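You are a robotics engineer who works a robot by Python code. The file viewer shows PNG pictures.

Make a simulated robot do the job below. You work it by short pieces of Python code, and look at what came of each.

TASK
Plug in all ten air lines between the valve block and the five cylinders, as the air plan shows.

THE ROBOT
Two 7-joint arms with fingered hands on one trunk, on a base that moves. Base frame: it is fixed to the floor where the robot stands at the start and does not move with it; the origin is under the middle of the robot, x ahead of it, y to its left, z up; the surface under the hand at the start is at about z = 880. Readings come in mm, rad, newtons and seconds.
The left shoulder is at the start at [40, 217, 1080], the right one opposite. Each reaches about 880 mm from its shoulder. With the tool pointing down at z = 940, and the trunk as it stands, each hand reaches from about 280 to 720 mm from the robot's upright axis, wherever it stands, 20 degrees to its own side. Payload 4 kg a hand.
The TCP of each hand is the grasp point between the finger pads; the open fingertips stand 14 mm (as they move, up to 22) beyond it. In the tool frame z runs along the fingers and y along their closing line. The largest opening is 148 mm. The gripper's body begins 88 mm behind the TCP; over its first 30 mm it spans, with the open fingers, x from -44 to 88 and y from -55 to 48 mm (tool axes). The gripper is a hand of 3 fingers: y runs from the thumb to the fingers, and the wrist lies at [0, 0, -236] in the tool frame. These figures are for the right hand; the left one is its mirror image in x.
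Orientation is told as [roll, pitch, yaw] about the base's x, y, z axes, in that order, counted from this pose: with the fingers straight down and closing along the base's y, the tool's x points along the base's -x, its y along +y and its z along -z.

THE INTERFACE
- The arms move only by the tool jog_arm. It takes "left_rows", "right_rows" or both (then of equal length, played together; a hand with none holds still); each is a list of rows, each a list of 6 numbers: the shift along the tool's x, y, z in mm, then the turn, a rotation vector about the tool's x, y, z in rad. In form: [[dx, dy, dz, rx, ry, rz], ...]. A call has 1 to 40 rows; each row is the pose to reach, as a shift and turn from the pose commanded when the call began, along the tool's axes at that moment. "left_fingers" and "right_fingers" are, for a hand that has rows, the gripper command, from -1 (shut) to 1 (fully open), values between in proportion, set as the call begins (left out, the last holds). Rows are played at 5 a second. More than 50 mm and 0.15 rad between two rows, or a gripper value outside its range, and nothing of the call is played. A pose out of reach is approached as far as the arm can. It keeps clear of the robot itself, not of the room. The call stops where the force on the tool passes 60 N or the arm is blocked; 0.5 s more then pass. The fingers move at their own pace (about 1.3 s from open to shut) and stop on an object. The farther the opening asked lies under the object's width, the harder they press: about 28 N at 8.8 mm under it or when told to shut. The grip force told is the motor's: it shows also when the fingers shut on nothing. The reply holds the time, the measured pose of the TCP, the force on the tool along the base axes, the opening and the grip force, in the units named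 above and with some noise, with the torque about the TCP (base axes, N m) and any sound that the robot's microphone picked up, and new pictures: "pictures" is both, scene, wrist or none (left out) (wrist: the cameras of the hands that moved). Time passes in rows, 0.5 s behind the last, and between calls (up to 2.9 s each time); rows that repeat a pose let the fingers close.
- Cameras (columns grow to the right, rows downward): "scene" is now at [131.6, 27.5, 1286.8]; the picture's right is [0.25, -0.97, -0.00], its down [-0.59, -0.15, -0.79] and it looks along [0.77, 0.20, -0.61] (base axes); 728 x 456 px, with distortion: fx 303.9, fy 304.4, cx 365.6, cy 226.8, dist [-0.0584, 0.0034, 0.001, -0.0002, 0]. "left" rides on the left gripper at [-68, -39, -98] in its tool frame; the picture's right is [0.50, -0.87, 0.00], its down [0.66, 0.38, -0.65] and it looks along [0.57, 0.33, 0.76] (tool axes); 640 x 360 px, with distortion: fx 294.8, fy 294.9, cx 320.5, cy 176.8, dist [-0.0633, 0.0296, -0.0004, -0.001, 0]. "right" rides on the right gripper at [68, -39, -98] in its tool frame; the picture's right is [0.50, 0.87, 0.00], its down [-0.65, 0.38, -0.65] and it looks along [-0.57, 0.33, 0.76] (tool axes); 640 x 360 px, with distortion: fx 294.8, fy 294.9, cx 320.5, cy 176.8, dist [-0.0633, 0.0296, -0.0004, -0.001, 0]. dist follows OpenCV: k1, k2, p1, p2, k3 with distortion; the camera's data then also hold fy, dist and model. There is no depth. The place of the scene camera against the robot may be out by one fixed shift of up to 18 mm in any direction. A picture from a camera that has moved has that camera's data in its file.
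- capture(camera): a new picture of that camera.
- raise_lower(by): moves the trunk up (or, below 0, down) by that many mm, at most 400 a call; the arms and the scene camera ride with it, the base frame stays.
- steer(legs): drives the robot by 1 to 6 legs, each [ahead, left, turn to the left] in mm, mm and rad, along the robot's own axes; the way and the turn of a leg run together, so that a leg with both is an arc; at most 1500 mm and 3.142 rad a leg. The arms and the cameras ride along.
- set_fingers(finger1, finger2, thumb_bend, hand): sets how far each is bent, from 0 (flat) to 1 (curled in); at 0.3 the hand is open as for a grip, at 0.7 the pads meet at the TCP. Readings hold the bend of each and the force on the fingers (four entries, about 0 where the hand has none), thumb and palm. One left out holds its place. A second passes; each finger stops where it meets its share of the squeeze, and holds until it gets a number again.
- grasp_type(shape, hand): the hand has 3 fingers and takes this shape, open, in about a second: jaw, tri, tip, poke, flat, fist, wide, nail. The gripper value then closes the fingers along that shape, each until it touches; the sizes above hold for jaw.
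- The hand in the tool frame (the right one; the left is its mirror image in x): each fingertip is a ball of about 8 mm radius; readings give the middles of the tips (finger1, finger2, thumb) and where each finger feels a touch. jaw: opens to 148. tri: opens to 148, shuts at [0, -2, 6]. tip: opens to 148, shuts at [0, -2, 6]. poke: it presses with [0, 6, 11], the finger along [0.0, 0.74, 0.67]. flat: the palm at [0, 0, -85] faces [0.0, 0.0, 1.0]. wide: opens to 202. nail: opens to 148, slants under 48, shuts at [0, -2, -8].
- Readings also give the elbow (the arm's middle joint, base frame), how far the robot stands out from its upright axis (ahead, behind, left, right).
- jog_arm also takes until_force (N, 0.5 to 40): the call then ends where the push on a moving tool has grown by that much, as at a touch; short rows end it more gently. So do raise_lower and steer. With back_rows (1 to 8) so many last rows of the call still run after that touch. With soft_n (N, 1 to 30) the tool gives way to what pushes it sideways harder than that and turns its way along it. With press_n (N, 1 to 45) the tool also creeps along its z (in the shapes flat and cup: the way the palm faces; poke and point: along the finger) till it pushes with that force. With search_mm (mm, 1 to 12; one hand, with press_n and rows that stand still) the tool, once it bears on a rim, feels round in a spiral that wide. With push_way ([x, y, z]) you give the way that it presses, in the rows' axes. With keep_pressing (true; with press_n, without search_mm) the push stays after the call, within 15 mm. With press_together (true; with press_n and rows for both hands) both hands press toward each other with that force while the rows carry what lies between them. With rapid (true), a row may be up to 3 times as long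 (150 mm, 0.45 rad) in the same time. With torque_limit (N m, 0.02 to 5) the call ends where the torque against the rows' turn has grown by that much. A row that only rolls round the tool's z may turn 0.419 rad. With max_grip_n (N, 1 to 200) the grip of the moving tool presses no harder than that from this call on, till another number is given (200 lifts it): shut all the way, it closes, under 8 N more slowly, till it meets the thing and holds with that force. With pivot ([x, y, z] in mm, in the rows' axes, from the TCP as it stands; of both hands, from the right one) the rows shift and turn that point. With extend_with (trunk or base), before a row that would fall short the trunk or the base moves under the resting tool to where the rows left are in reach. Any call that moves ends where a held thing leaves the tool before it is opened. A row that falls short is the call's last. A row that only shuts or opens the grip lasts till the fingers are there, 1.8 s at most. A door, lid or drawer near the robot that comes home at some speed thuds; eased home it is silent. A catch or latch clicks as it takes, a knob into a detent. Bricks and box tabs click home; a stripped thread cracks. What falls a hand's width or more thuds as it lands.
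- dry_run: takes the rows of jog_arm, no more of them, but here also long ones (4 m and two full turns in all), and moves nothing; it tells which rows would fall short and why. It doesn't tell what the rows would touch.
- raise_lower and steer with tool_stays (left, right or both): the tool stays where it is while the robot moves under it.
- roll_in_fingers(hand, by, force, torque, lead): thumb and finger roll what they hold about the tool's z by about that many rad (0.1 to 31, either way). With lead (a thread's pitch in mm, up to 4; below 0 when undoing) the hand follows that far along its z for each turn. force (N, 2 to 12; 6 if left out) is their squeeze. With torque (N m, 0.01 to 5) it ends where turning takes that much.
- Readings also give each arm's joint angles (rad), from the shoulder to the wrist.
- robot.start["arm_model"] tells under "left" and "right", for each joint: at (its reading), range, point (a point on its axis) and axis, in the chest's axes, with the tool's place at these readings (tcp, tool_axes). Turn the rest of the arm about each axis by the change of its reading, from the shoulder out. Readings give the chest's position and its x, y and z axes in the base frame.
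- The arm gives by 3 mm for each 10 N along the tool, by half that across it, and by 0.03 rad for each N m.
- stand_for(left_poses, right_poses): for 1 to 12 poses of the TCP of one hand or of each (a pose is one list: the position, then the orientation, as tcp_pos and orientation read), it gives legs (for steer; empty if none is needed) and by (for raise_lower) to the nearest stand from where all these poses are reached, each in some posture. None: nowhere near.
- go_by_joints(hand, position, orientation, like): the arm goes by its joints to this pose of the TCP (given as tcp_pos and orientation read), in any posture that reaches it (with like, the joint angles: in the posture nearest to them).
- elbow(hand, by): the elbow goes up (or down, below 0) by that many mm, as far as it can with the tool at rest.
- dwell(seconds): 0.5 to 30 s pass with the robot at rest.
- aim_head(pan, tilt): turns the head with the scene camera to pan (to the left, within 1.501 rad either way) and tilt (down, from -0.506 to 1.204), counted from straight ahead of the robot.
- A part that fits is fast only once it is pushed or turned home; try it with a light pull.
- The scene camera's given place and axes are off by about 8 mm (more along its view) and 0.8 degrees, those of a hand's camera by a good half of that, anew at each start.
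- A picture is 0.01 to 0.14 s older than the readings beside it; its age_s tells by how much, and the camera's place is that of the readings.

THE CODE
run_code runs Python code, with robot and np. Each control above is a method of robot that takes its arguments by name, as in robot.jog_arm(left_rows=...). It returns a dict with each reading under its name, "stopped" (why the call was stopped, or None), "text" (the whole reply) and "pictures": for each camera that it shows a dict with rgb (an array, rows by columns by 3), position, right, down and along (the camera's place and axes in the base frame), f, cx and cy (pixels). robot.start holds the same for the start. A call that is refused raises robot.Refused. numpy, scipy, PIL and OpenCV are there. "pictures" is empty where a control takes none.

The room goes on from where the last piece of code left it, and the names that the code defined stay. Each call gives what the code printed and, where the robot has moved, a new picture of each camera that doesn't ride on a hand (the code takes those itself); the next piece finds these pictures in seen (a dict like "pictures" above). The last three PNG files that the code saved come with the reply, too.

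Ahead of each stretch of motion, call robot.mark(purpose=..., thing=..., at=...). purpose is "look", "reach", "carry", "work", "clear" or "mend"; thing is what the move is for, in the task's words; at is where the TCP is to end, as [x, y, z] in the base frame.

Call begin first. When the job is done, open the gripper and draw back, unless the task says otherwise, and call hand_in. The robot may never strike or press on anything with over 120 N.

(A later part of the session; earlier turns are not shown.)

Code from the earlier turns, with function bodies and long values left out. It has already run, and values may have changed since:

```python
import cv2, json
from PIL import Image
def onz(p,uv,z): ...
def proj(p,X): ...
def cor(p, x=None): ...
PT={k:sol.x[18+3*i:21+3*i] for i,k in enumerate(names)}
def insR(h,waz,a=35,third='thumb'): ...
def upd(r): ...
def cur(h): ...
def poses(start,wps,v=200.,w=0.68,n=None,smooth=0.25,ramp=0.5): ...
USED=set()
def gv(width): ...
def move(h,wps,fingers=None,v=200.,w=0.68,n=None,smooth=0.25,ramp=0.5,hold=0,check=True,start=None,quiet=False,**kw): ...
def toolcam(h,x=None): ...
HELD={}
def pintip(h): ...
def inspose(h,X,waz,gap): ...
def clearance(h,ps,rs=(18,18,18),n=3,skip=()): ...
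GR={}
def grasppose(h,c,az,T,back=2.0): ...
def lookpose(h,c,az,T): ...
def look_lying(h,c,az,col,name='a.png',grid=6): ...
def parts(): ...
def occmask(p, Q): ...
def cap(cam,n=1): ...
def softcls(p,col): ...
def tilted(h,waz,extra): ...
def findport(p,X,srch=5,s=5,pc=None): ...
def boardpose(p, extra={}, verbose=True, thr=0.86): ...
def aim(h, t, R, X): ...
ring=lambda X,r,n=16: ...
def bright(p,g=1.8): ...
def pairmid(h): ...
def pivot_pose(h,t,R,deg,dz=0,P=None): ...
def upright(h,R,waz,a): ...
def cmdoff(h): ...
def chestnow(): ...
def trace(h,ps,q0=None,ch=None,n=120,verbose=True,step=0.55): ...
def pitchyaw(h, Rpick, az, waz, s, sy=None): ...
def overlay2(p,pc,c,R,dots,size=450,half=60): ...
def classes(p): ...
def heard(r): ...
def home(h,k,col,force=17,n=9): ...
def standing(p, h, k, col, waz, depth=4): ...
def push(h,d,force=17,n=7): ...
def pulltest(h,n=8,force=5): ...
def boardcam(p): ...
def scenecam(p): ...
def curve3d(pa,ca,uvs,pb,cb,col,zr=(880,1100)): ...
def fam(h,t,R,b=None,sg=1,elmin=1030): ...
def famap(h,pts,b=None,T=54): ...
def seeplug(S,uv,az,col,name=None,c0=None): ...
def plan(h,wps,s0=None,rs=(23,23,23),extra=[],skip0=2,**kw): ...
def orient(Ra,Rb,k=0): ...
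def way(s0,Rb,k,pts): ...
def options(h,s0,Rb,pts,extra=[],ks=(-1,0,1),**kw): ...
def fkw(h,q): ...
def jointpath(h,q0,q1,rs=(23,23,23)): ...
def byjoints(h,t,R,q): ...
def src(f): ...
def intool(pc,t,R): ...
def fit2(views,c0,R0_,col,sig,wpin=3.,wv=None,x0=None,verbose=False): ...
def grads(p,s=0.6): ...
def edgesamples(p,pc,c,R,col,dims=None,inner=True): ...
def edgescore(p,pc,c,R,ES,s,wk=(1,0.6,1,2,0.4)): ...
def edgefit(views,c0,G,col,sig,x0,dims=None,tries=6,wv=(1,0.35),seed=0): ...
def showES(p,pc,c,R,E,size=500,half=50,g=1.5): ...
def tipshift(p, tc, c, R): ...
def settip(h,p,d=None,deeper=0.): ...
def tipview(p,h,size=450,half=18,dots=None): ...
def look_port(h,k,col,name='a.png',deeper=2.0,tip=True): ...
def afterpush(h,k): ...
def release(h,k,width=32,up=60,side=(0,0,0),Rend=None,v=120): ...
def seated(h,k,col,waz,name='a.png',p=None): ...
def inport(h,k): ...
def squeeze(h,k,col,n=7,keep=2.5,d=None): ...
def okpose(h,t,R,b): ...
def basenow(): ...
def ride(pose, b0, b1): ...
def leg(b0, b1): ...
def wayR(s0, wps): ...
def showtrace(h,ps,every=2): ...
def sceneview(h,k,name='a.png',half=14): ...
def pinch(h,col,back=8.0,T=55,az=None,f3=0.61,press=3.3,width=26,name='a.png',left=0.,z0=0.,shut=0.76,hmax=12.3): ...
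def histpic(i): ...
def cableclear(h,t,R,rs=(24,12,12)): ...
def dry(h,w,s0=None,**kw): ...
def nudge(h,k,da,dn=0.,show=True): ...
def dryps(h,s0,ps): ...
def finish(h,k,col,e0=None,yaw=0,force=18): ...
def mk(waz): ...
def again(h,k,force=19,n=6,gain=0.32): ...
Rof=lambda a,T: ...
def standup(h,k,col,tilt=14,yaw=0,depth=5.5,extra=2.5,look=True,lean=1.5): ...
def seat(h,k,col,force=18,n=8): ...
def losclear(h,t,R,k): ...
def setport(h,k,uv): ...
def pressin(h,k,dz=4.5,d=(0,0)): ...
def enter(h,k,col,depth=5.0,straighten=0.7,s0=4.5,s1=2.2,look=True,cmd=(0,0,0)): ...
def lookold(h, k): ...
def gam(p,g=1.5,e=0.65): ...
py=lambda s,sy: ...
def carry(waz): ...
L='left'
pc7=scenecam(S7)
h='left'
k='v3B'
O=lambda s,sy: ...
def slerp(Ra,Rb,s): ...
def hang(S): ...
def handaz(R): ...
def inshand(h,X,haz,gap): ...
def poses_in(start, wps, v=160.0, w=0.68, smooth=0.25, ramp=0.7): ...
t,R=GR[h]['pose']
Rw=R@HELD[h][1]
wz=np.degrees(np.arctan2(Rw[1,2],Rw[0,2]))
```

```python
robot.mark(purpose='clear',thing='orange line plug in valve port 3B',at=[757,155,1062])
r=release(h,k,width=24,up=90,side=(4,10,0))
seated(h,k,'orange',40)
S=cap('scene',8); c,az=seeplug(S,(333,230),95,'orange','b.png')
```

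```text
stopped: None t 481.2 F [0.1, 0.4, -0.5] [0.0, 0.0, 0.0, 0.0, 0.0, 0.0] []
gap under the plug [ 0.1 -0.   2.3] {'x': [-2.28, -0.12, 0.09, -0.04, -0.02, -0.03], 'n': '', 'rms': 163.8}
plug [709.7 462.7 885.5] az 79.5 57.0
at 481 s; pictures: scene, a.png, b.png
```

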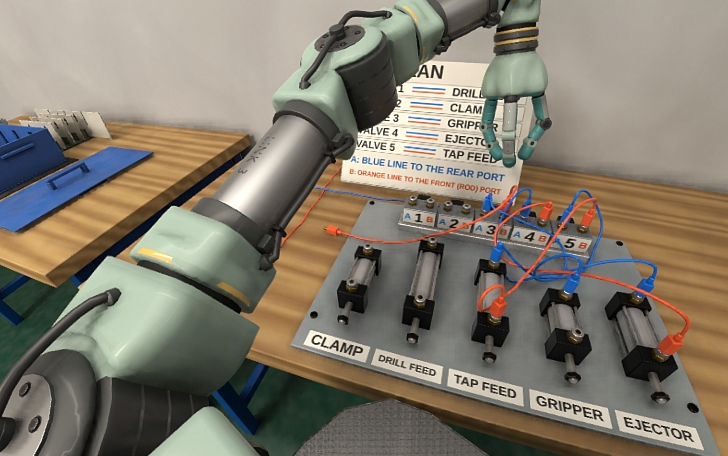

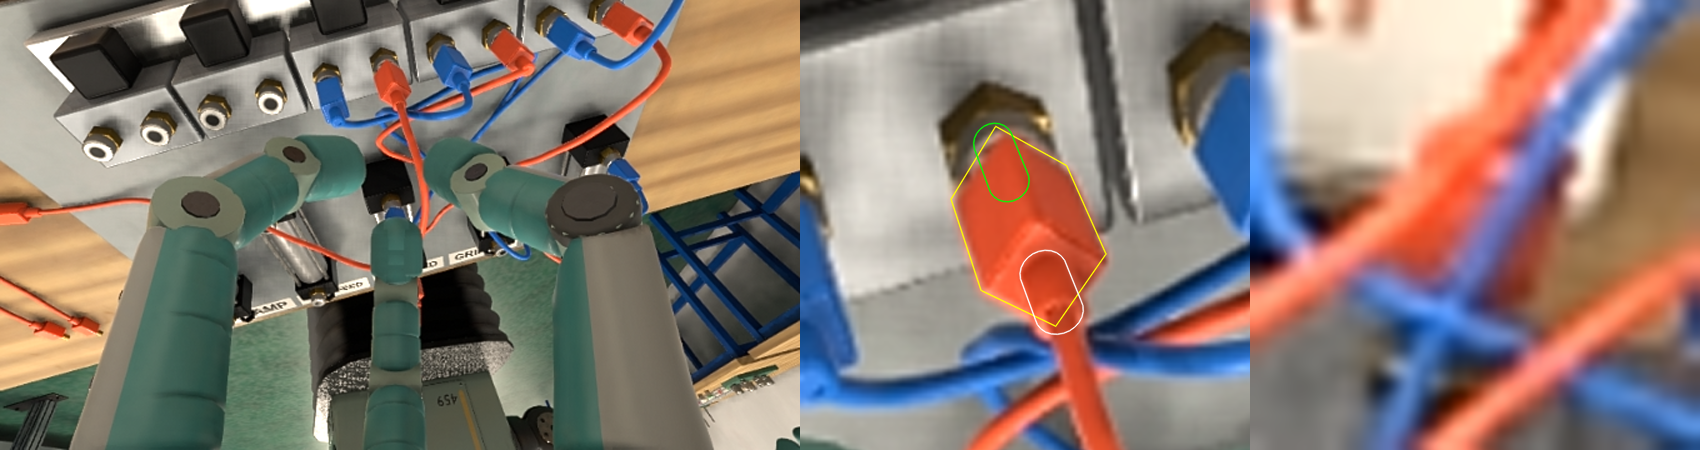

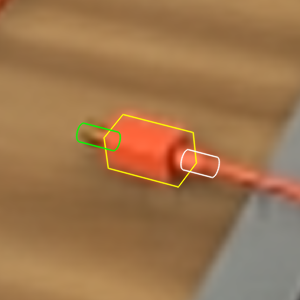

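```python
s0=cur(h); print(c,az)
for T in (46,50,54):
    tg,Rg=grasppose(h,c,az,T,8); print(T,okpose(h,tg,Rg,None),clearance(h,[(tg,Rg)],(24,20,20),5))
T=50; tl,Rl=lookpose(h,c,az,T); tg,Rg=grasppose(h,c,az,T,8)
pts=[(s0[0]+[-25,90,25],0.3),(tl+[-5,-25,85],0.88),(tl,1)]
options(h,s0,Rl,pts,extra=[(tg,Rg)],w=0.72)
w=way(s0,Rl,0,pts); ps=plan(h,w,s0,extra=[(tg,Rg)],w=0.72); print(clearance(h,ps,(23,23,23),5))
```

```text
[709.65463714 462.67957927 885.49386423] 79.4872479363596
46  0.3/ 0.3 [(2.9, 'table', 'th', 0), (3.2, 'board', 'th', 0), (17.5, 'cyl1', 'f2', 0), (25.2, 'port c1r', 'palm', 0), (25.4, 'valves', 'palm', 0)]
50  0.3/ 0.3 [(1.7, 'board', 'th', 0), (2.4, 'table', 'th', 0), (15.7, 'cyl1', 'f2', 0), (18.4, 'valves', 'palm', 0), (23.1, 'port c1r', 'palm', 0)]
54  0.2/ 0.2 [(0.1, 'board', 'th', 0), (1.9, 'table', 'th', 0), (12.0, 'valves', 'palm', 0), (14.9, 'cyl1', 'f2', 0), (21.7, 'port c1r', 'palm', 0)]
k 0 twist -0.7 rows 13 cost 0.37 end [ 2.   0.7 -2.3  1.8 -2.6  2.5 -0.2] elbow [ 616.  520. 1178.] min margin 0.27 (j6) elbow z options 1157..1225
rows 13 [(0.1, 'board', 'th', 11), (1.2, 'table', 'th', 11), (11.9, 'cyl1', 'f2', 10)]
cost 0.37 end [ 2.   0.7 -2.3  1.8 -2.6  2.5 -0.2] elbow [ 616.  520. 1178.] min margin 0.27 (j6) elbow z options 1157..1225
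every row is in reach
[(11.9, 'board', 'th', 12), (11.9, 'cyl1', 'f2', 12), (18.2, 'table', 'th', 12), (18.9, 'port c1r', 'f2', 12), (20.2, 'valves', 'th', 12)]
at 481 s; pictures: scene
```

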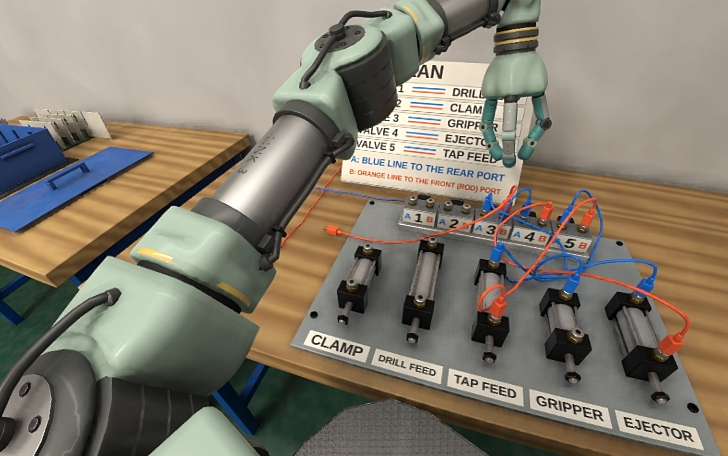

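```python
T=47; tl,Rl=lookpose(h,c,az,T); tg,Rg=grasppose(h,c,az,T,8)
pts=[(s0[0]+[-25,90,25],0.3),(tl+[-5,-22,85],0.88),(tl,1)]; w=way(s0,Rl,0,pts)
robot.mark(purpose='reach',thing='free plug of the orange line of valve 3',at=tg.round().tolist())
r=move(h,w,fingers=gv(28),w=0.72,start=s0)
c,az=look_lying(h,c,az,'orange')
```

```text
stopped: None | t 484.8 | chest [141.8, 281.2, 1078.7]
tcp_pos [707.1, 441.8, 913.7]; orientation [0.496, -0.685, 0.68]; ft_force [-0.3, 0.5, -0.5]; wrist_torque [0.0, 0.0, 0.0]; grip_width 27.4; gripper_force 0.0; bend [0.63, 0.62, 0.62]; finger forces [0.1, 0.0, 0.0, 0.0, 0.0, 0.0]; fingertips [[-18.7, 10.4, 5.5], [19.9, 10.6, 5.8], [0.9, -22.4, 6.5]]; joint angles [2.018, 0.649, -2.26, 1.834, -2.473, 2.428, -0.175]; elbow [610.5, 523.4, 1192.8]
  * left joints allow a turn about the tool's z of: [2.967, -3.491]
plug [710.2 465.1 885.9] az 70.0 {'x': [2.43, -0.06, 0.46, -0.01, 0.01, -0.17], 'n': '', 'rms': 280.0}
at 485 s; pictures: scene, a.png
```

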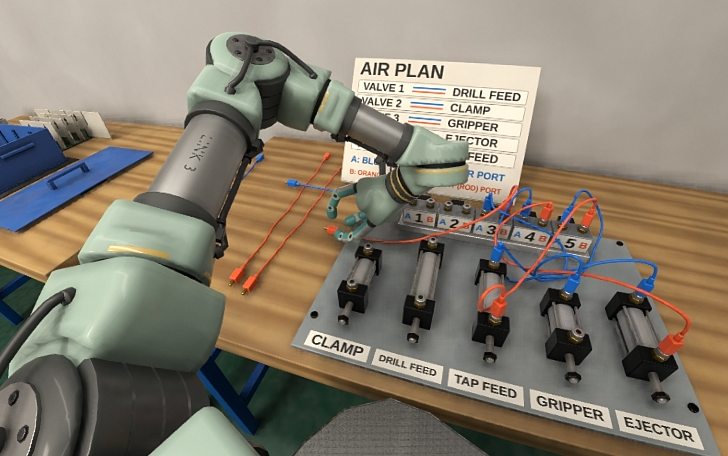

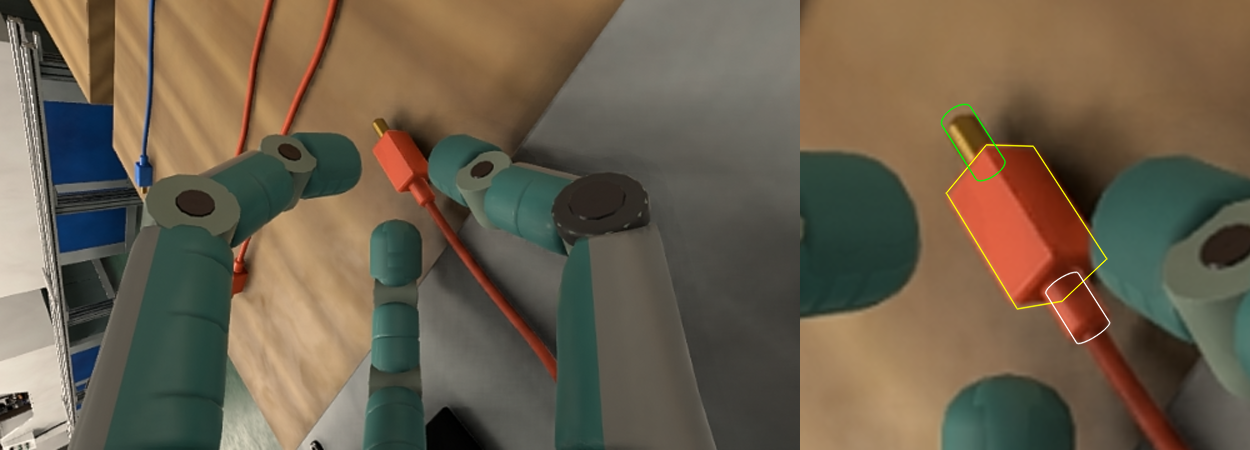

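```python
for a_ in (70,74,77): print(a_,clearance(h,[grasppose(h,c,a_,T,8)],(24,20,20),5))
cl=clearance(h,[grasppose(h,c,74,T,8)],(24,20,20),5)
if min(x[0] for x in cl if x[1] not in('table','board'))>4: p=pinch(h,'orange',back=7.5,T=T,az=74,width=24,press=3.4)
```

```text
70 [(2.4, 'board', 'th', 0), (2.8, 'table', 'th', 0), (14.5, 'cyl1', 'f2', 0), (15.8, 'port c1r', 'palm', 0), (32.9, 'valves', 'palm', 0)]
74 [(2.8, 'table', 'th', 0), (2.9, 'board', 'th', 0), (15.0, 'cyl1', 'f2', 0), (19.9, 'port c1r', 'palm', 0), (29.4, 'valves', 'palm', 0)]
77 [(2.8, 'table', 'th', 0), (3.4, 'board', 'th', 0), (16.4, 'cyl1', 'f2', 0), (22.7, 'port c1r', 'palm', 0), (26.5, 'valves', 'palm', 0)]
down None F [2.0, 0.3, 8.6] [0.0, 0.7, 0.0, 0.0, 7.6, 0.2] tip heights [7.5 8.4] [None, [23.5, 7.6, 10.6], [5.1, -19.4, 13.8]]
shut F [-0.2, -0.5, 1.1] [0.1, 10.6, 0.0, 0.0, 11.9, 0.0] [[-21.0, 12.2, 6.2], [10.5, 11.0, 5.1], [-0.4, -9.2, 5.8]]
pinch in plug frame [-5.7  0.4 -0.3] turn [ 0.07  0.11 -0.01] third [11.7 -1.3 22.1] pair gap 23.0 pin [-10.5   9.3  29. ]  241.0
at 488 s; pictures: scene, a.png
```

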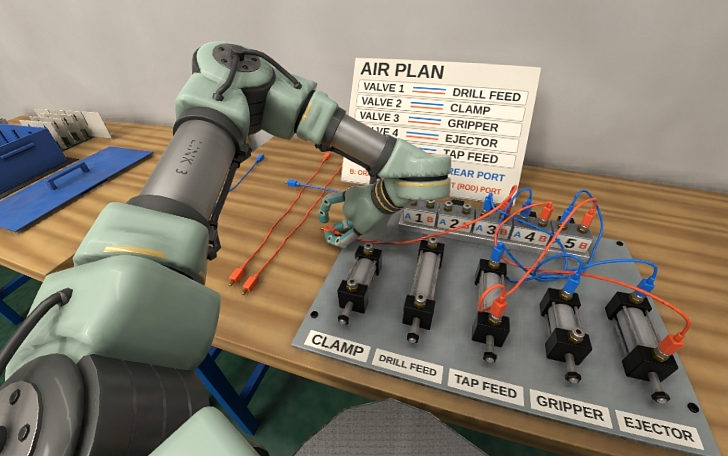

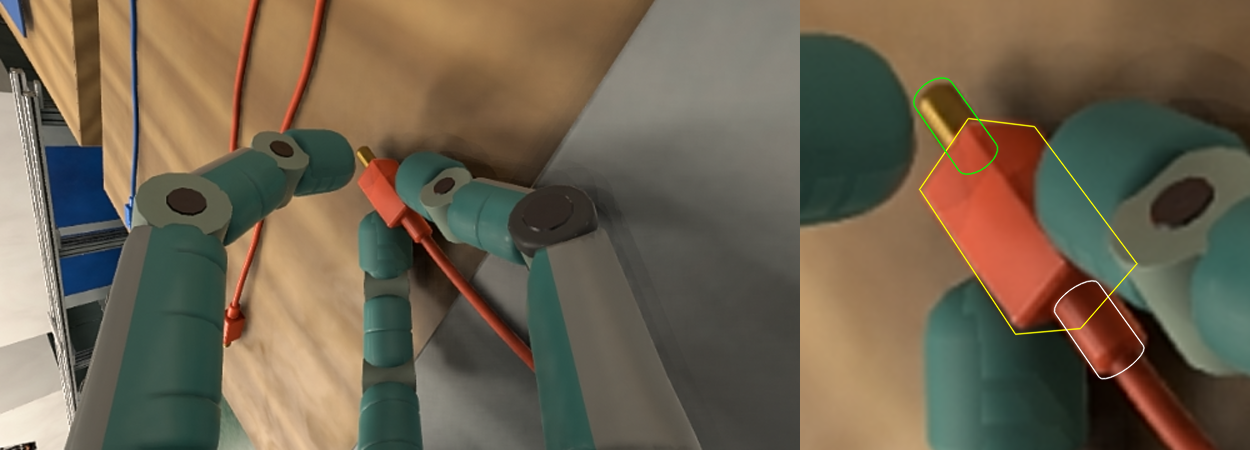

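```python
s0=cur(h); k='c4f'; Rp=s0[1]; az=74
def carry(waz):
    ti,Ri=inspose(h,PT[k],waz,11); O=lambda s,sy:pitchyaw(h,Rp,az,waz,s,sy)
    return wayR(s0,[(s0[0]+[-1,-3,30],Rp),((695,410,1055),O(0.35,0.1)),((635,265,1185),O(0.75,0.5)),((555,105,1170),O(1,0.92)),(ti+[0,0,60],Ri),(ti,Ri)])
for waz in (145,160,175):
    w=carry(waz); ps=poses(s0,w,w=0.72); print(waz,len(ps),clearance(h,ps[3:],(24,12,12))); trace(h,ps); print(dryps(h,s0,ps))
print([round(np.linalg.norm(p_+[0,0,12]-PT['v3B']-[0,0,34])) for p_,_ in ps])
```

```text
145 21 [(17.5, 'port c4f', 'f1', 17), (29.4, 'cyl4', 'f1', 17), (41.9, 'rod4', 'f1', 17)]
cost 0.91 end [ 1.9  0.2 -1.5  2.2 -2.6  2.2  2.2] elbow [ 597.  342. 1187.] min margin 0.25 (j5) elbow z options 1146..1391
every row is in reach
160 22 [(18.2, 'port c4f', 'f1', 18), (29.9, 'cyl4', 'f1', 18), (41.8, 'rod4', 'f1', 18)]
cost 0.87 end [ 1.9  0.1 -1.5  2.1 -2.6  2.3  2.4] elbow [ 579.  309. 1198.] min margin 0.23 (j5) elbow z options 1171..1395
every row is in reach
175 24 [(18.8, 'port c4f', 'f1', 20), (30.1, 'cyl4', 'f1', 20), (41.8, 'rod4', 'f1', 20)]
cost 0.80 end [ 1.9 -0.  -1.6  2.  -2.6  2.4  2.5] elbow [ 561.  282. 1206.] min margin 0.24 (j5) elbow z options 1181..1383
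every row is in reach
[328, 319, 306, 295, 287, 279, 271, 263, 259, 258, 260, 262, 262, 259, 258, 260, 264, 266, 261, 255, 251, 248, 248, 248]
at 488 s; pictures: scene
```

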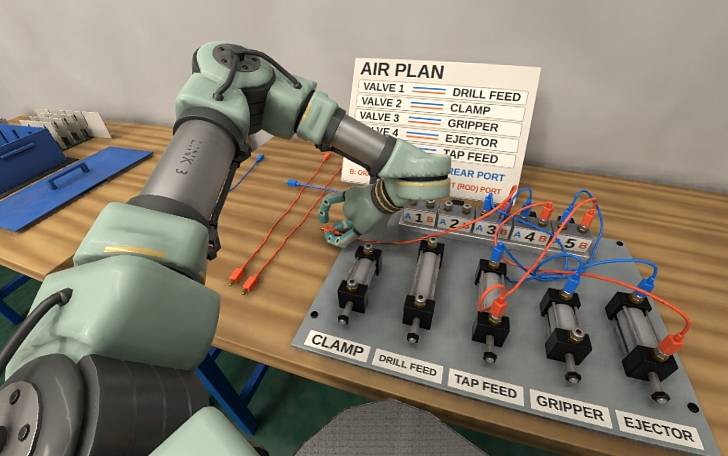

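```python
waz=168; w=carry(waz)
robot.mark(purpose='carry',thing='orange line plug to the front port of GRIPPER',at=w[-1][0].round().tolist())
r=move(h,w,w=0.72,start=s0)
look_port(h,k,'orange',deeper=0.7)
```

```text
stopped: None | t 492.8 | chest [140.8, 278.7, 1079.1]
tcp_pos [505.6, 81.5, 987.0]; orientation [-0.35, 0.551, 2.38]; ft_force [-0.6, -0.3, 0.8]; wrist_torque [-0.03, 0.0, -0.01]; grip_width 15.0; gripper_force 10.7; bend [0.61, 0.67, 0.69]; finger forces [0.1, 10.6, 0.0, 0.0, 10.5, 0.0]; fingertips [[-21.0, 12.2, 6.2], [10.5, 11.0, 5.1], [-0.2, -9.9, 6.6]]; joint angles [1.977, 0.023, -1.588, 2.1, -2.515, 2.285, 2.553]; elbow [561.7, 295.8, 1223.6]
  * left_touch: [-, [9.1, 6.0, 4.8], [1.9, -5.6, 5.3]]
  * left joints allow a turn about the tool's z of: [5.934, -0.698]
pinch in plug frame [-6.2  0.4 -0.3] turn [0.05 0.12 0.03] third [10.8 -2.  22.6] pair gap 23.5 pin [-10.1   9.9  29.8]  241.1
ports {'c4f': [-0.1, 0.0]} shift [-1.  -0.7 -0.1] [-0.0001  0.0002 -0.    ]
tip (0.4, 0.5, [0.3, 5.6]) pin - port [-0.5 -0.9  9.1] axis [ 0.005 -0.04  -0.999] tilt 37.0 port seen True
at 493 s; pictures: scene, a.png
```

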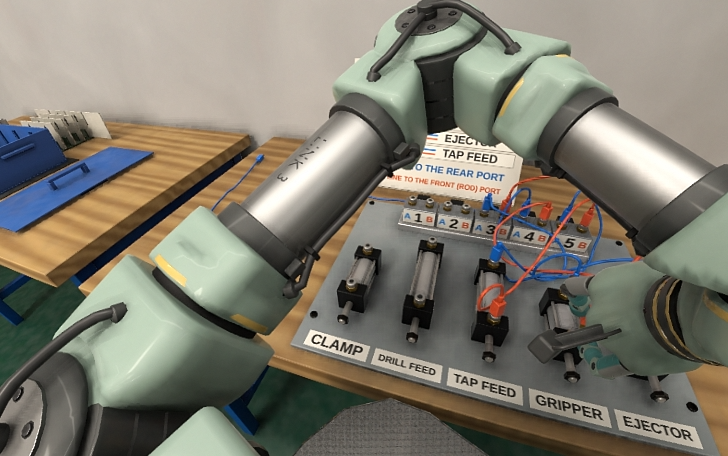

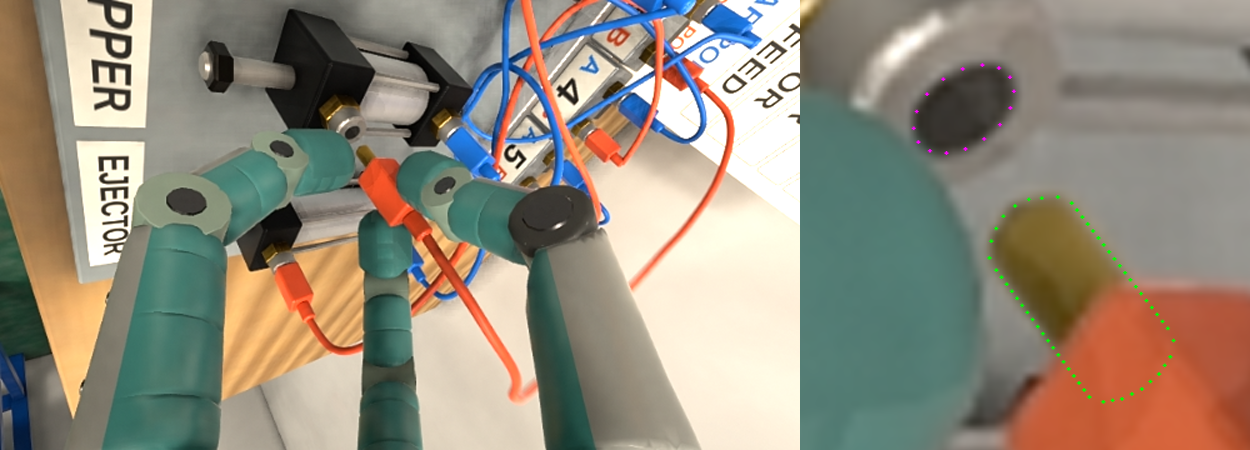

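```python
robot.mark(purpose='work',thing='orange line plug into the front port of GRIPPER',at=(GR[h]['pose'][0]-GR[h]['e']-[0,0,5]).round().tolist())
enter(h,k,'orange'); inport(h,k)
```

```text
rows 11 stopped:  F [-0.6, -0.8, 2.1] [0.0, 11.1, 0.0, 0.0, 10.6, 0.0] []
pinch in plug frame [-5.7  0.5 -0.2] turn [0.06 0.14 0.03] third [10.8 -1.8 23. ] pair gap 23.5 pin [-9.3  9.6 29.8]  233.0
ports {} shift [0. 0. 0.] [0. 0. 0.]
pin - port [ 1.  -1.2 -1.8] axis [ 0.018 -0.018 -1.   ] tilt 36.0 port seen False
in the port: [-0.1 -0.2 -0.6] moved along the view -2.0
at 496 s; pictures: scene, a.png
```

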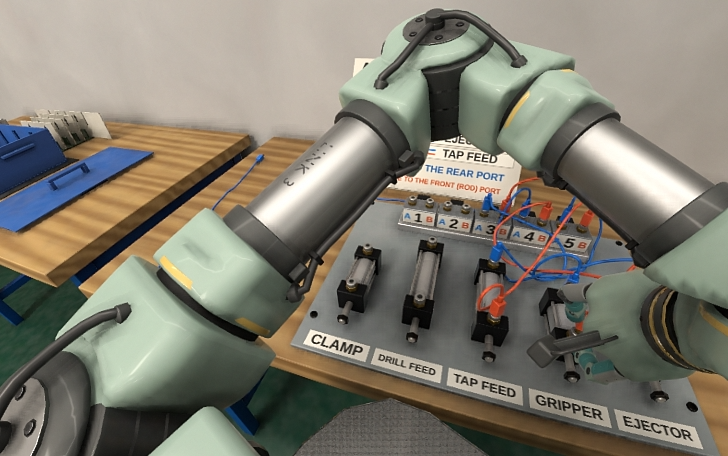

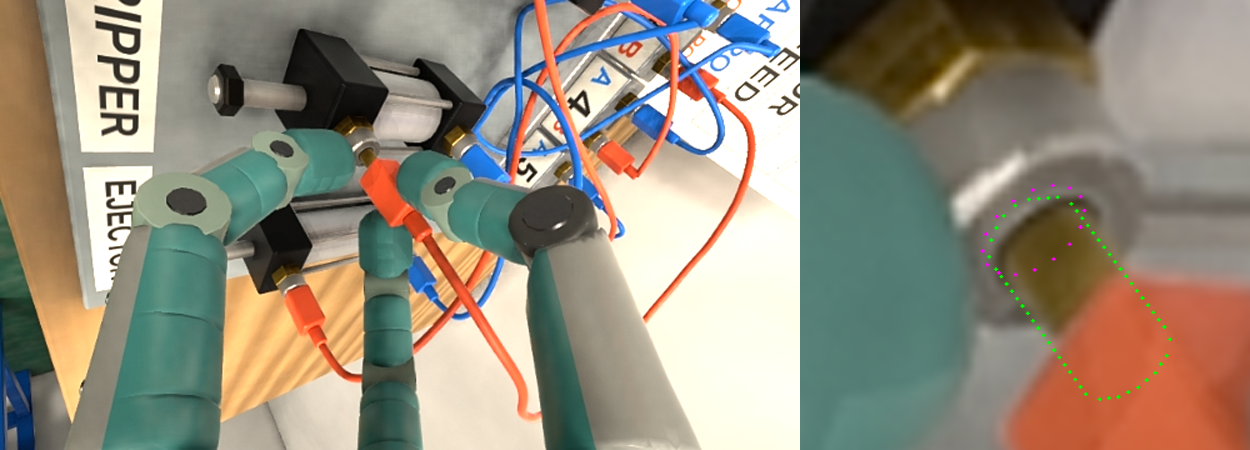

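```python
uv=proj(toolcam(h),pintip(h))+np.array([25,18])/8.65
setport(h,k,uv); inport(h,k)
finish(h,k,'orange',e0=-2.3,force=19); print(k in USED)
```

```text
ports {'c4f': [-0.1, -0.1]} shift [-0.8  0.3 -0.8] [ 0.0001  0.0002 -0.    ]
pin - port [-0.9  0.1 -1.4]
in the port: [-0.4 -0.4 -2. ] moved along the view 1.0
shift of the pinch [-0.6  0.2 -4.9] waz 169
stopped: None F [2.4, 0.3, 5.5] [0.0, 11.1, 0.0, 0.1, 11.7, 0.0] []
pinch in plug frame [-4.9  0.5  0.8] turn [ 0.13 -0.07  0.  ] third [ 4.5  1.4 28.1] pair gap 22.9 pin [-1.9  3.8 33.1]  174.2
ports {} shift [0. 0. 0.] [0. 0. 0.]
pin - port [ 0.4  0.8 -5.7] axis [-0.063  0.016 -0.998] tilt 14.0 port seen False
in the port: [ 0.6  0.4 -6.3] moved along the view 0.8
pinch - port [ 2.7  0.5 24.3] shift [-0.9 -0.2] 1.8
stopped: None F [-0.8, 0.8, -4.2] [19.6, 21.3, 0.0, 0.0, 23.3, 0.0] [[-2.6, 1.9, 2.7], [11.7, 9.7, 5.5], [-0.2, -9.5, 4.5]] []
tips - port [[-9.0, 4.9, 24.8], [-3.1, -10.5, 24.1], [0.6, 11.8, 24.9]] cmd [-0.2  0.4  1.8]
stopped: None t 501.9 dz -8.4 F [-2.5, 2.7, 17.8] [25.6, 25.7, 0.0, 0.1, 29.9, 0.0] ['heard: snap']
tips - port [[-9.7, 4.8, 17.1], [-4.3, -11.7, 17.0], [-1.1, 10.8, 16.9]] cmd [ 1.3  0.9 -8.1]
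True
at 502 s; pictures: scene, a.png
```

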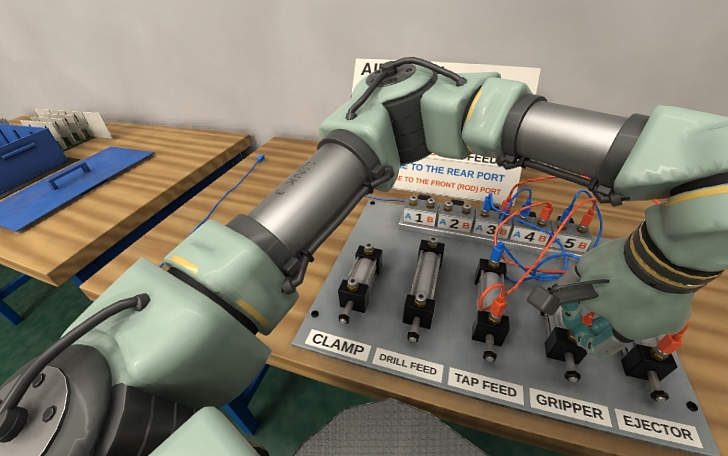

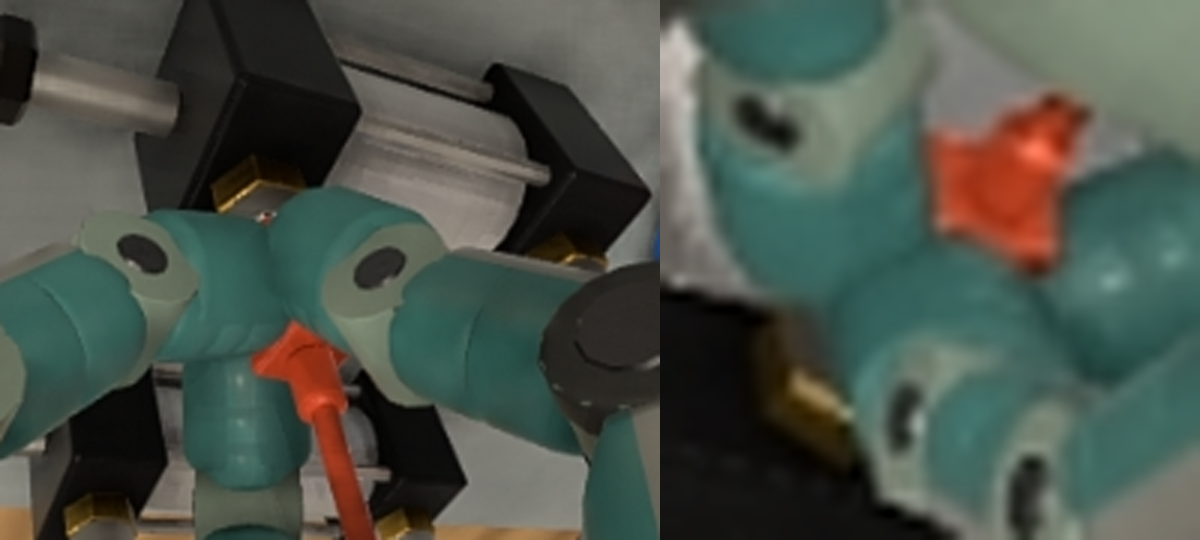

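```python
robot.mark(purpose='clear',thing='orange line plug in the front port of GRIPPER',at=[480,95,1075])
r=release(h,k,width=30,up=112,side=(-28,16,0))
seated(h,k,'orange',168)
picks={'L5':(872,628,85),'L5r':(850,450,-95),'L5r60':(840,450,-50),'L4n':(548,565,175),'L3n':(560,598,178),'L1n':(515,755,180),'L1f':(990,780,10),'fr95':(735,600,95),'fr60':(700,660,60),'fr30':(820,540,25),'fr120':(620,620,115)}
ins={'v2B45':('v2B',45),'v2B137':('v2B',137),'v1B45':('v1B',45),'v1A45':('v1A',45),'v1A137':('v1A',137),'c2r150':('c2r',150),'c2r190':('c2r',190),'c1r150':('c1r',150),'c1r90':('c1r',90),'c1f':('c1f',150),'c1f110':('c1f',110),'c2f':('c2f',150)}
bs=[(148,430,-0.45),(148,430,-0.25),(152,480,-0.6),(152,480,-0.45),(152,480,-0.25),(156,530,-0.6),(156,530,-0.45),(156,530,-0.25),(160,580,-0.45)]
print(' '*8+''.join('%17s'%(b,) for b in bs))
for n,(x,y,a) in picks.items(): print('%-8s'%n+''.join('%17s'%okpose(L,*grasppose(L,np.array([x,y,0.]),a,52,8),[*b,-2]) for b in bs))
for n,(k_,wz) in ins.items():
    t,R=inspose(L,PT[k_],wz,11); R2=insR(L,wz,14,'f1')
    print('%-8s'%n+''.join('%17s'%('%.1f,%.1f'%(fam(L,t,R,[*b,-2])[0],fam(L,t-[0,0,20],R2,[*b,-2])[0])) for b in bs))
```

```text
stopped: None t 504.2 F [0.3, -0.9, 0.7] [0.0, 0.0, 0.0, 0.0, 0.0, 0.0] []
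gap under the plug [-0.1  0.   2.3] {'x': [-2.3, 0.0, 0.12, -0.02, -0.02, -0.02], 'n': '', 'rms': 144.3}
        (148, 430, -0.45)(148, 430, -0.25) (152, 480, -0.6)(152, 480, -0.45)(152, 480, -0.25) (156, 530, -0.6)(156, 530, -0.45)(156, 530, -0.25)(160, 580, -0.45)
L5               0.3/ 0.4         0.2/ 0.2         0.3/ 0.3         0.3/ 0.4        -1.0/-1.0         0.3/ 0.4         0.3/ 0.4        -1.0/-1.0        -1.0/-1.0
L5r              0.6/ 0.2         0.6/ 0.3         0.5/ 0.3         0.6/ 0.3         0.7/ 0.3         0.4/ 0.3         0.5/ 0.3         0.6/ 0.4         0.5/ 0.4
L5r60            0.7/ 0.7         0.8/ 0.8         0.5/ 0.5         0.6/ 0.7         0.7/ 0.8         0.4/ 0.6         0.5/ 0.7         0.6/ 0.9         0.4/ 0.7
L4n              0.6/-1.0         0.5/-1.0         0.7/-1.0         0.7/-1.0         0.6/-1.0         0.7/-1.0         0.7/-1.0         0.6/-1.0         0.8/-1.0
L3n              0.5/-1.0         0.5/-1.0         0.6/-1.0         0.6/-1.0         0.5/-1.0         0.7/-1.0         0.7/-1.0         0.6/-1.0         0.7/-1.0
L1n             -1.0/-1.0         0.3/-1.0         0.4/-1.0         0.2/-1.0         0.4/-1.0         0.4/-1.0         0.5/-1.0         0.5/-1.0         0.6/-1.0
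L1f              0.4/ 0.8         0.5/ 0.8         0.2/ 0.6         0.3/ 0.6         0.4/ 0.7         0.2/ 0.4         0.3/ 0.5         0.4/ 0.6         0.2/ 0.3
fr95             0.2/ 0.2         0.3/ 0.2         0.2/ 0.1         0.3/ 0.1         0.3/ 0.1         0.3/ 0.1         0.3/ 0.0         0.2/ 0.0         0.2/-1.0
fr60             0.1/ 0.3         0.2/ 0.4         0.1/ 0.2         0.2/ 0.3         0.3/ 0.4         0.2/ 0.2         0.3/ 0.3         0.3/ 0.4         0.3/ 0.4
fr30             0.1/ 0.5         0.2/ 0.5         0.1/ 0.4         0.1/ 0.6         0.2/ 0.5         0.1/ 0.5         0.2/ 0.6         0.3/ 0.6         0.3/ 0.6
fr120            0.2/-1.0         0.3/-1.0         0.2/-1.0         0.3/-1.0         0.3/-1.0         0.3/-1.0         0.3/-1.0         0.3/-1.0         0.3/-1.0
v2B45             0.4,0.3        -1.0,-1.0          0.5,0.5        -1.0,-1.0        -1.0,-1.0        -1.0,-1.0        -1.0,-1.0        -1.0,-1.0        -1.0,-1.0
v2B137            0.7,0.7          0.4,0.4          0.8,0.8          0.5,0.5          0.2,0.1          0.6,0.6          0.4,0.3        -1.0,-1.0        -1.0,-1.0
v1B45             0.7,0.7        -1.0,-1.0          0.9,0.8          0.6,0.5        -1.0,-1.0          0.7,0.6        -1.0,-1.0        -1.0,-1.0        -1.0,-1.0
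v1A45             0.8,0.8          0.3,0.3          0.9,0.9          0.7,0.7        -1.0,-1.0          0.8,0.8          0.4,0.3        -1.0,-1.0        -1.0,-1.0
v1A137            0.9,0.8          0.7,0.7          0.8,0.8          0.8,0.8          0.5,0.5          0.8,0.9          0.7,0.7          0.4,0.4          0.5,0.5
c2r150            0.7,0.7          0.6,0.6          0.7,0.7          0.7,0.7          0.4,0.4          0.7,0.8          0.5,0.6          0.3,0.3          0.4,0.4
c2r190            0.6,0.7          0.4,0.5          0.6,0.6          0.5,0.6          0.3,0.3          0.6,0.6          0.4,0.4          0.1,0.2          0.2,0.3
c1r150            0.3,0.4          0.5,0.5          0.3,0.4          0.4,0.5          0.6,0.6          0.5,0.5          0.6,0.6          0.6,0.6          0.7,0.7
c1r90             0.5,0.5          0.6,0.7          0.4,0.5          0.5,0.6          0.7,0.8          0.5,0.6          0.6,0.7          0.7,0.7          0.8,0.8
c1f               0.1,0.1          0.3,0.3          0.1,0.1          0.2,0.3          0.4,0.4          0.3,0.3          0.4,0.4          0.5,0.5          0.5,0.5
c1f110            0.1,0.2          0.3,0.3          0.1,0.2          0.2,0.3          0.4,0.4          0.2,0.3          0.3,0.4          0.5,0.6          0.5,0.5
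c2f               0.4,0.4          0.5,0.5          0.4,0.4          0.5,0.5          0.4,0.4          0.6,0.6          0.5,0.5          0.3,0.3          0.3,0.4
at 504 s; pictures: scene, a.png
```

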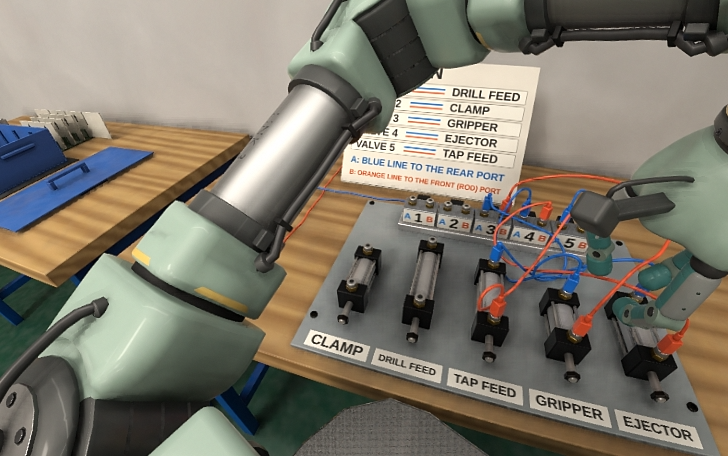

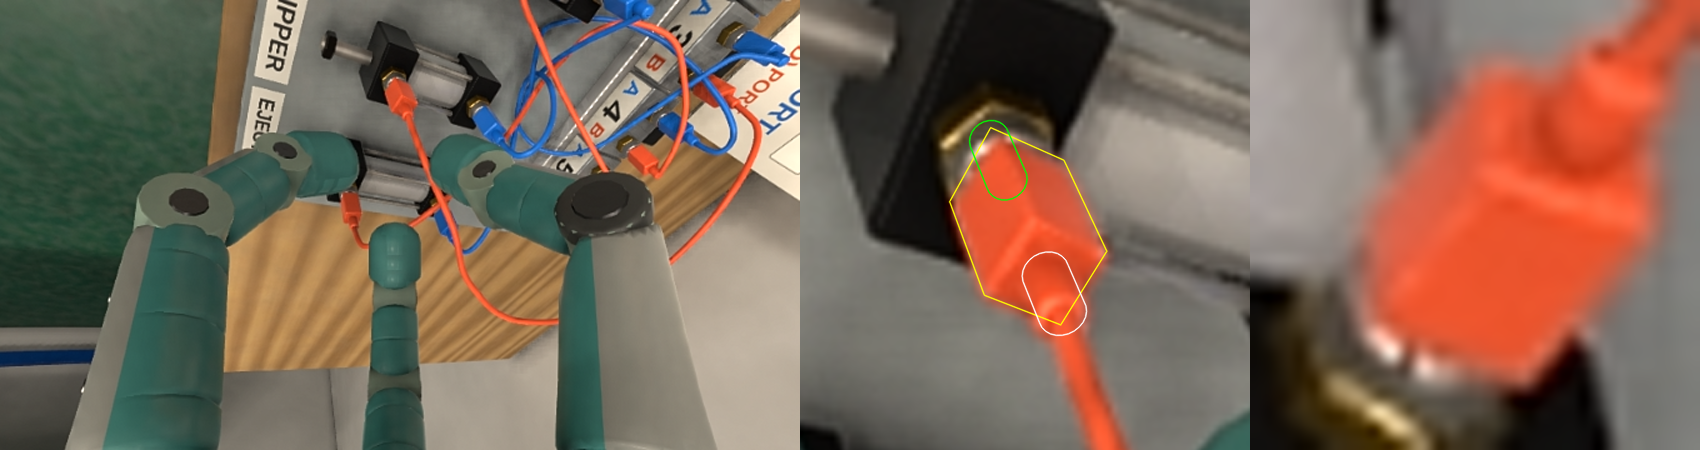

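```python
b0=basenow(); b1=np.array([153,522,-0.58]); lg=leg(b0,b1); print(b0,lg,'leg foot',onz(pc7,(250,431),0).round(),onz(pc7,(243,389),0).round())
tl_=ride(cur('left'),b0,b1); print(tl_[0].round())
robot.mark(purpose='reach',thing='blue line lying across the others',at=tl_[0].round().tolist())
r=upd(robot.steer(legs=[lg])); print(r['stopped'],r['robot x, y, heading'],r['left_tcp_pos'],heard(r))
S8=cap('scene',8); pc8=scenecam(S8); print((pc8['position']-cor(S8)['position']).round(1))
Image.fromarray(cv2.resize(bright(S8,1.15)['rgb'],None,fx=2,fy=2,interpolation=cv2.INTER_CUBIC)).save('a.png')
```

```text
[137.    284.9    -0.446] [-102.5, 214.6, -0.134] leg foot [523. 819.   0.] [659. 923.   0.]
[ 464.  289. 1075.]
None [155.6, 519.8, -0.581] [463.6, 287.8, 1074.2] []
[0.8 0.8 0.1]
at 507 s; pictures: scene, a.png
```

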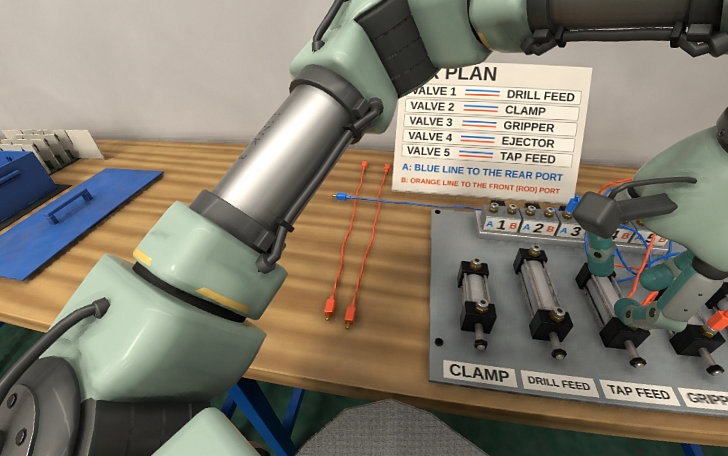

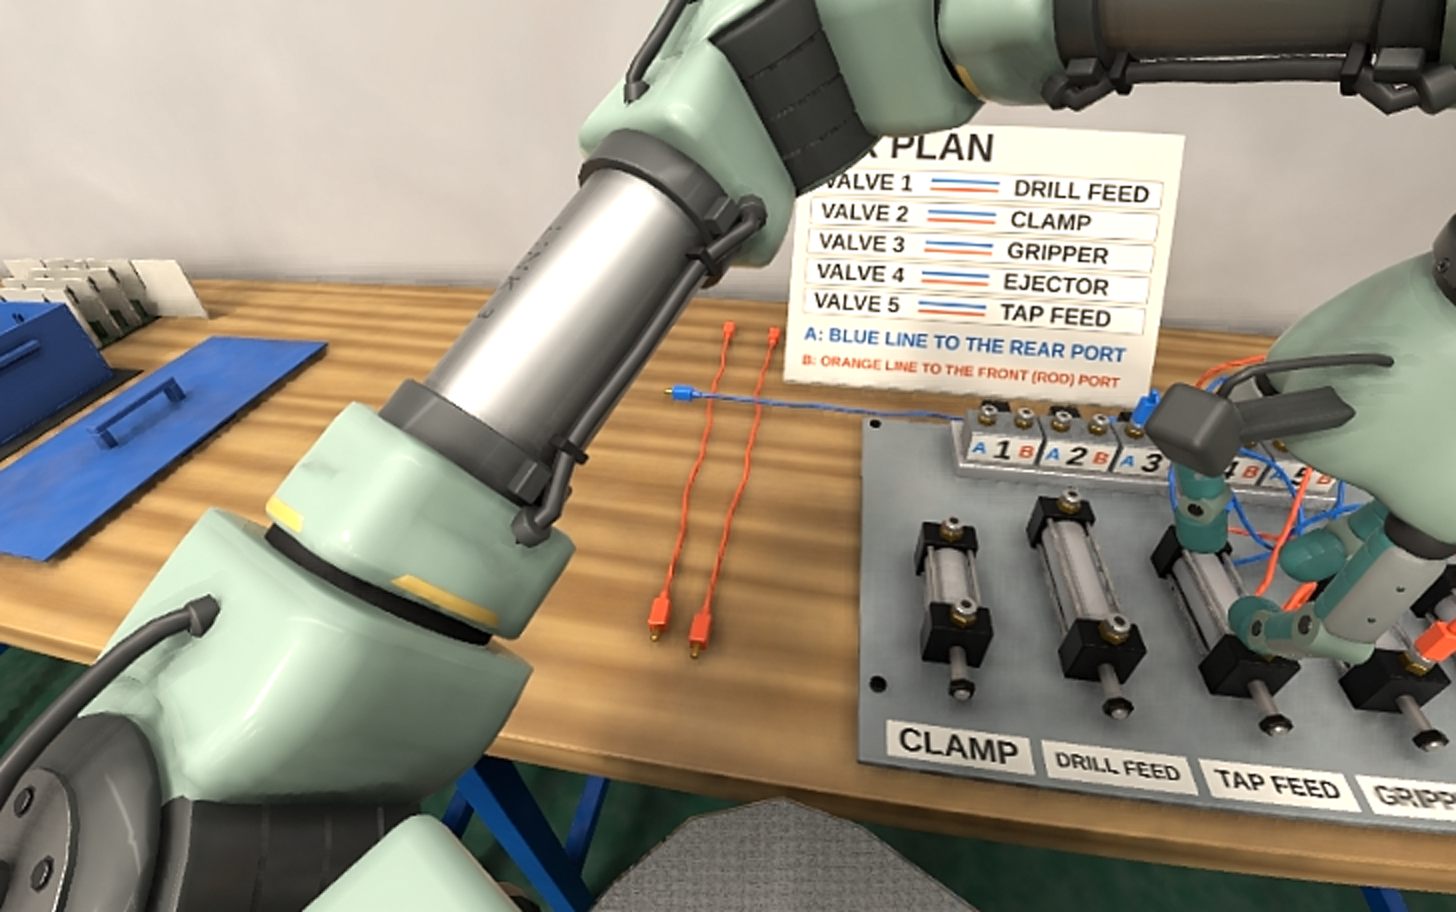

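```python
c,az=seeplug(S8,(342,197),85,'blue','a.png')
s0=cur(h); T=52; tl,Rl=lookpose(h,c,az,T); tg,Rg=grasppose(h,c,az,T,8)
pts=[((640,450,1090),0.42),(tl+[-25,-30,85],0.9),(tl,1)]
options(h,s0,Rl,pts,extra=[(tg,Rg)],w=0.72)
w=way(s0,Rl,0,pts); ps=plan(h,w,s0,extra=[(tg,Rg)],w=0.72)
```

```text
plug [872.1 623.4 885.5] az 82.4 47.7
k -1 twist -4.8 rows 37 no continuous way; breaks at 12
k 0 twist 1.5 rows 17 cost 0.85 end [ 1.8  0.5 -2.3  1.  -2.5  2.3 -0.6] elbow [ 663.  621. 1138.] min margin 0.20 (j3) elbow z options 1116..1156
rows 17 [(0.9, 'table', 'th', 15), (25.5, 'plan', 'camera', 14), (91.9, 'board', 'palm', 14)]
cost 0.85 end [ 1.8  0.5 -2.3  1.  -2.5  2.3 -0.6] elbow [ 663.  621. 1138.] min margin 0.20 (j3) elbow z options 1116..1156
every row is in reach
at 507 s; pictures: scene, a.png
```

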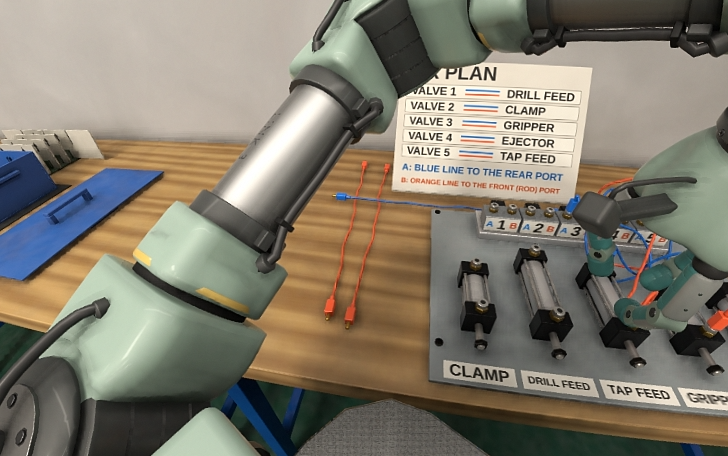

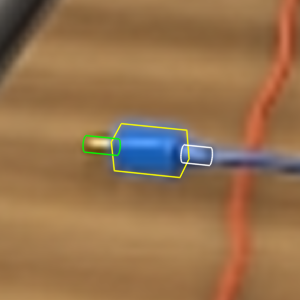

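```python
pts=[((640,450,1090),0.42),(tl+[-25,-15,85],0.9),(tl,1)]; w=way(s0,Rl,0,pts)
robot.mark(purpose='reach',thing='plug of the blue line lying across the others',at=tg.round().tolist())
r=move(h,w,fingers=gv(28),w=0.72,start=s0)
c,az=look_lying(h,c,az,'blue')
```

```text
stopped: None | t 510.7 | chest [158.2, 515.7, 1077.7]
tcp_pos [869.7, 600.8, 915.4]; orientation [0.566, -0.746, 0.687]; ft_force [0.4, -0.5, -0.2]; wrist_torque [-0.03, -0.05, -0.02]; grip_width 29.0; gripper_force 0.0; bend [0.62, 0.63, 0.62]; finger forces [0.1, 0.0, 0.1, 0.0, 0.0, 0.1]; fingertips [[-18.7, 11.0, 5.8], [18.4, 10.4, 6.4], [-0.1, -22.1, 4.8]]; joint angles [1.883, 0.422, -2.459, 1.011, -2.321, 2.264, -0.527]; elbow [655.6, 603.6, 1162.8]
  * left joints allow a turn about the tool's z of: [2.443, -3.665]
plug [871.5 626.  885.7] az 80.8 {'x': [2.46, 0.95, 0.29, -0.01, 0.0, -0.03], 'n': '', 'rms': 157.4}
at 511 s; pictures: scene, a.png
```

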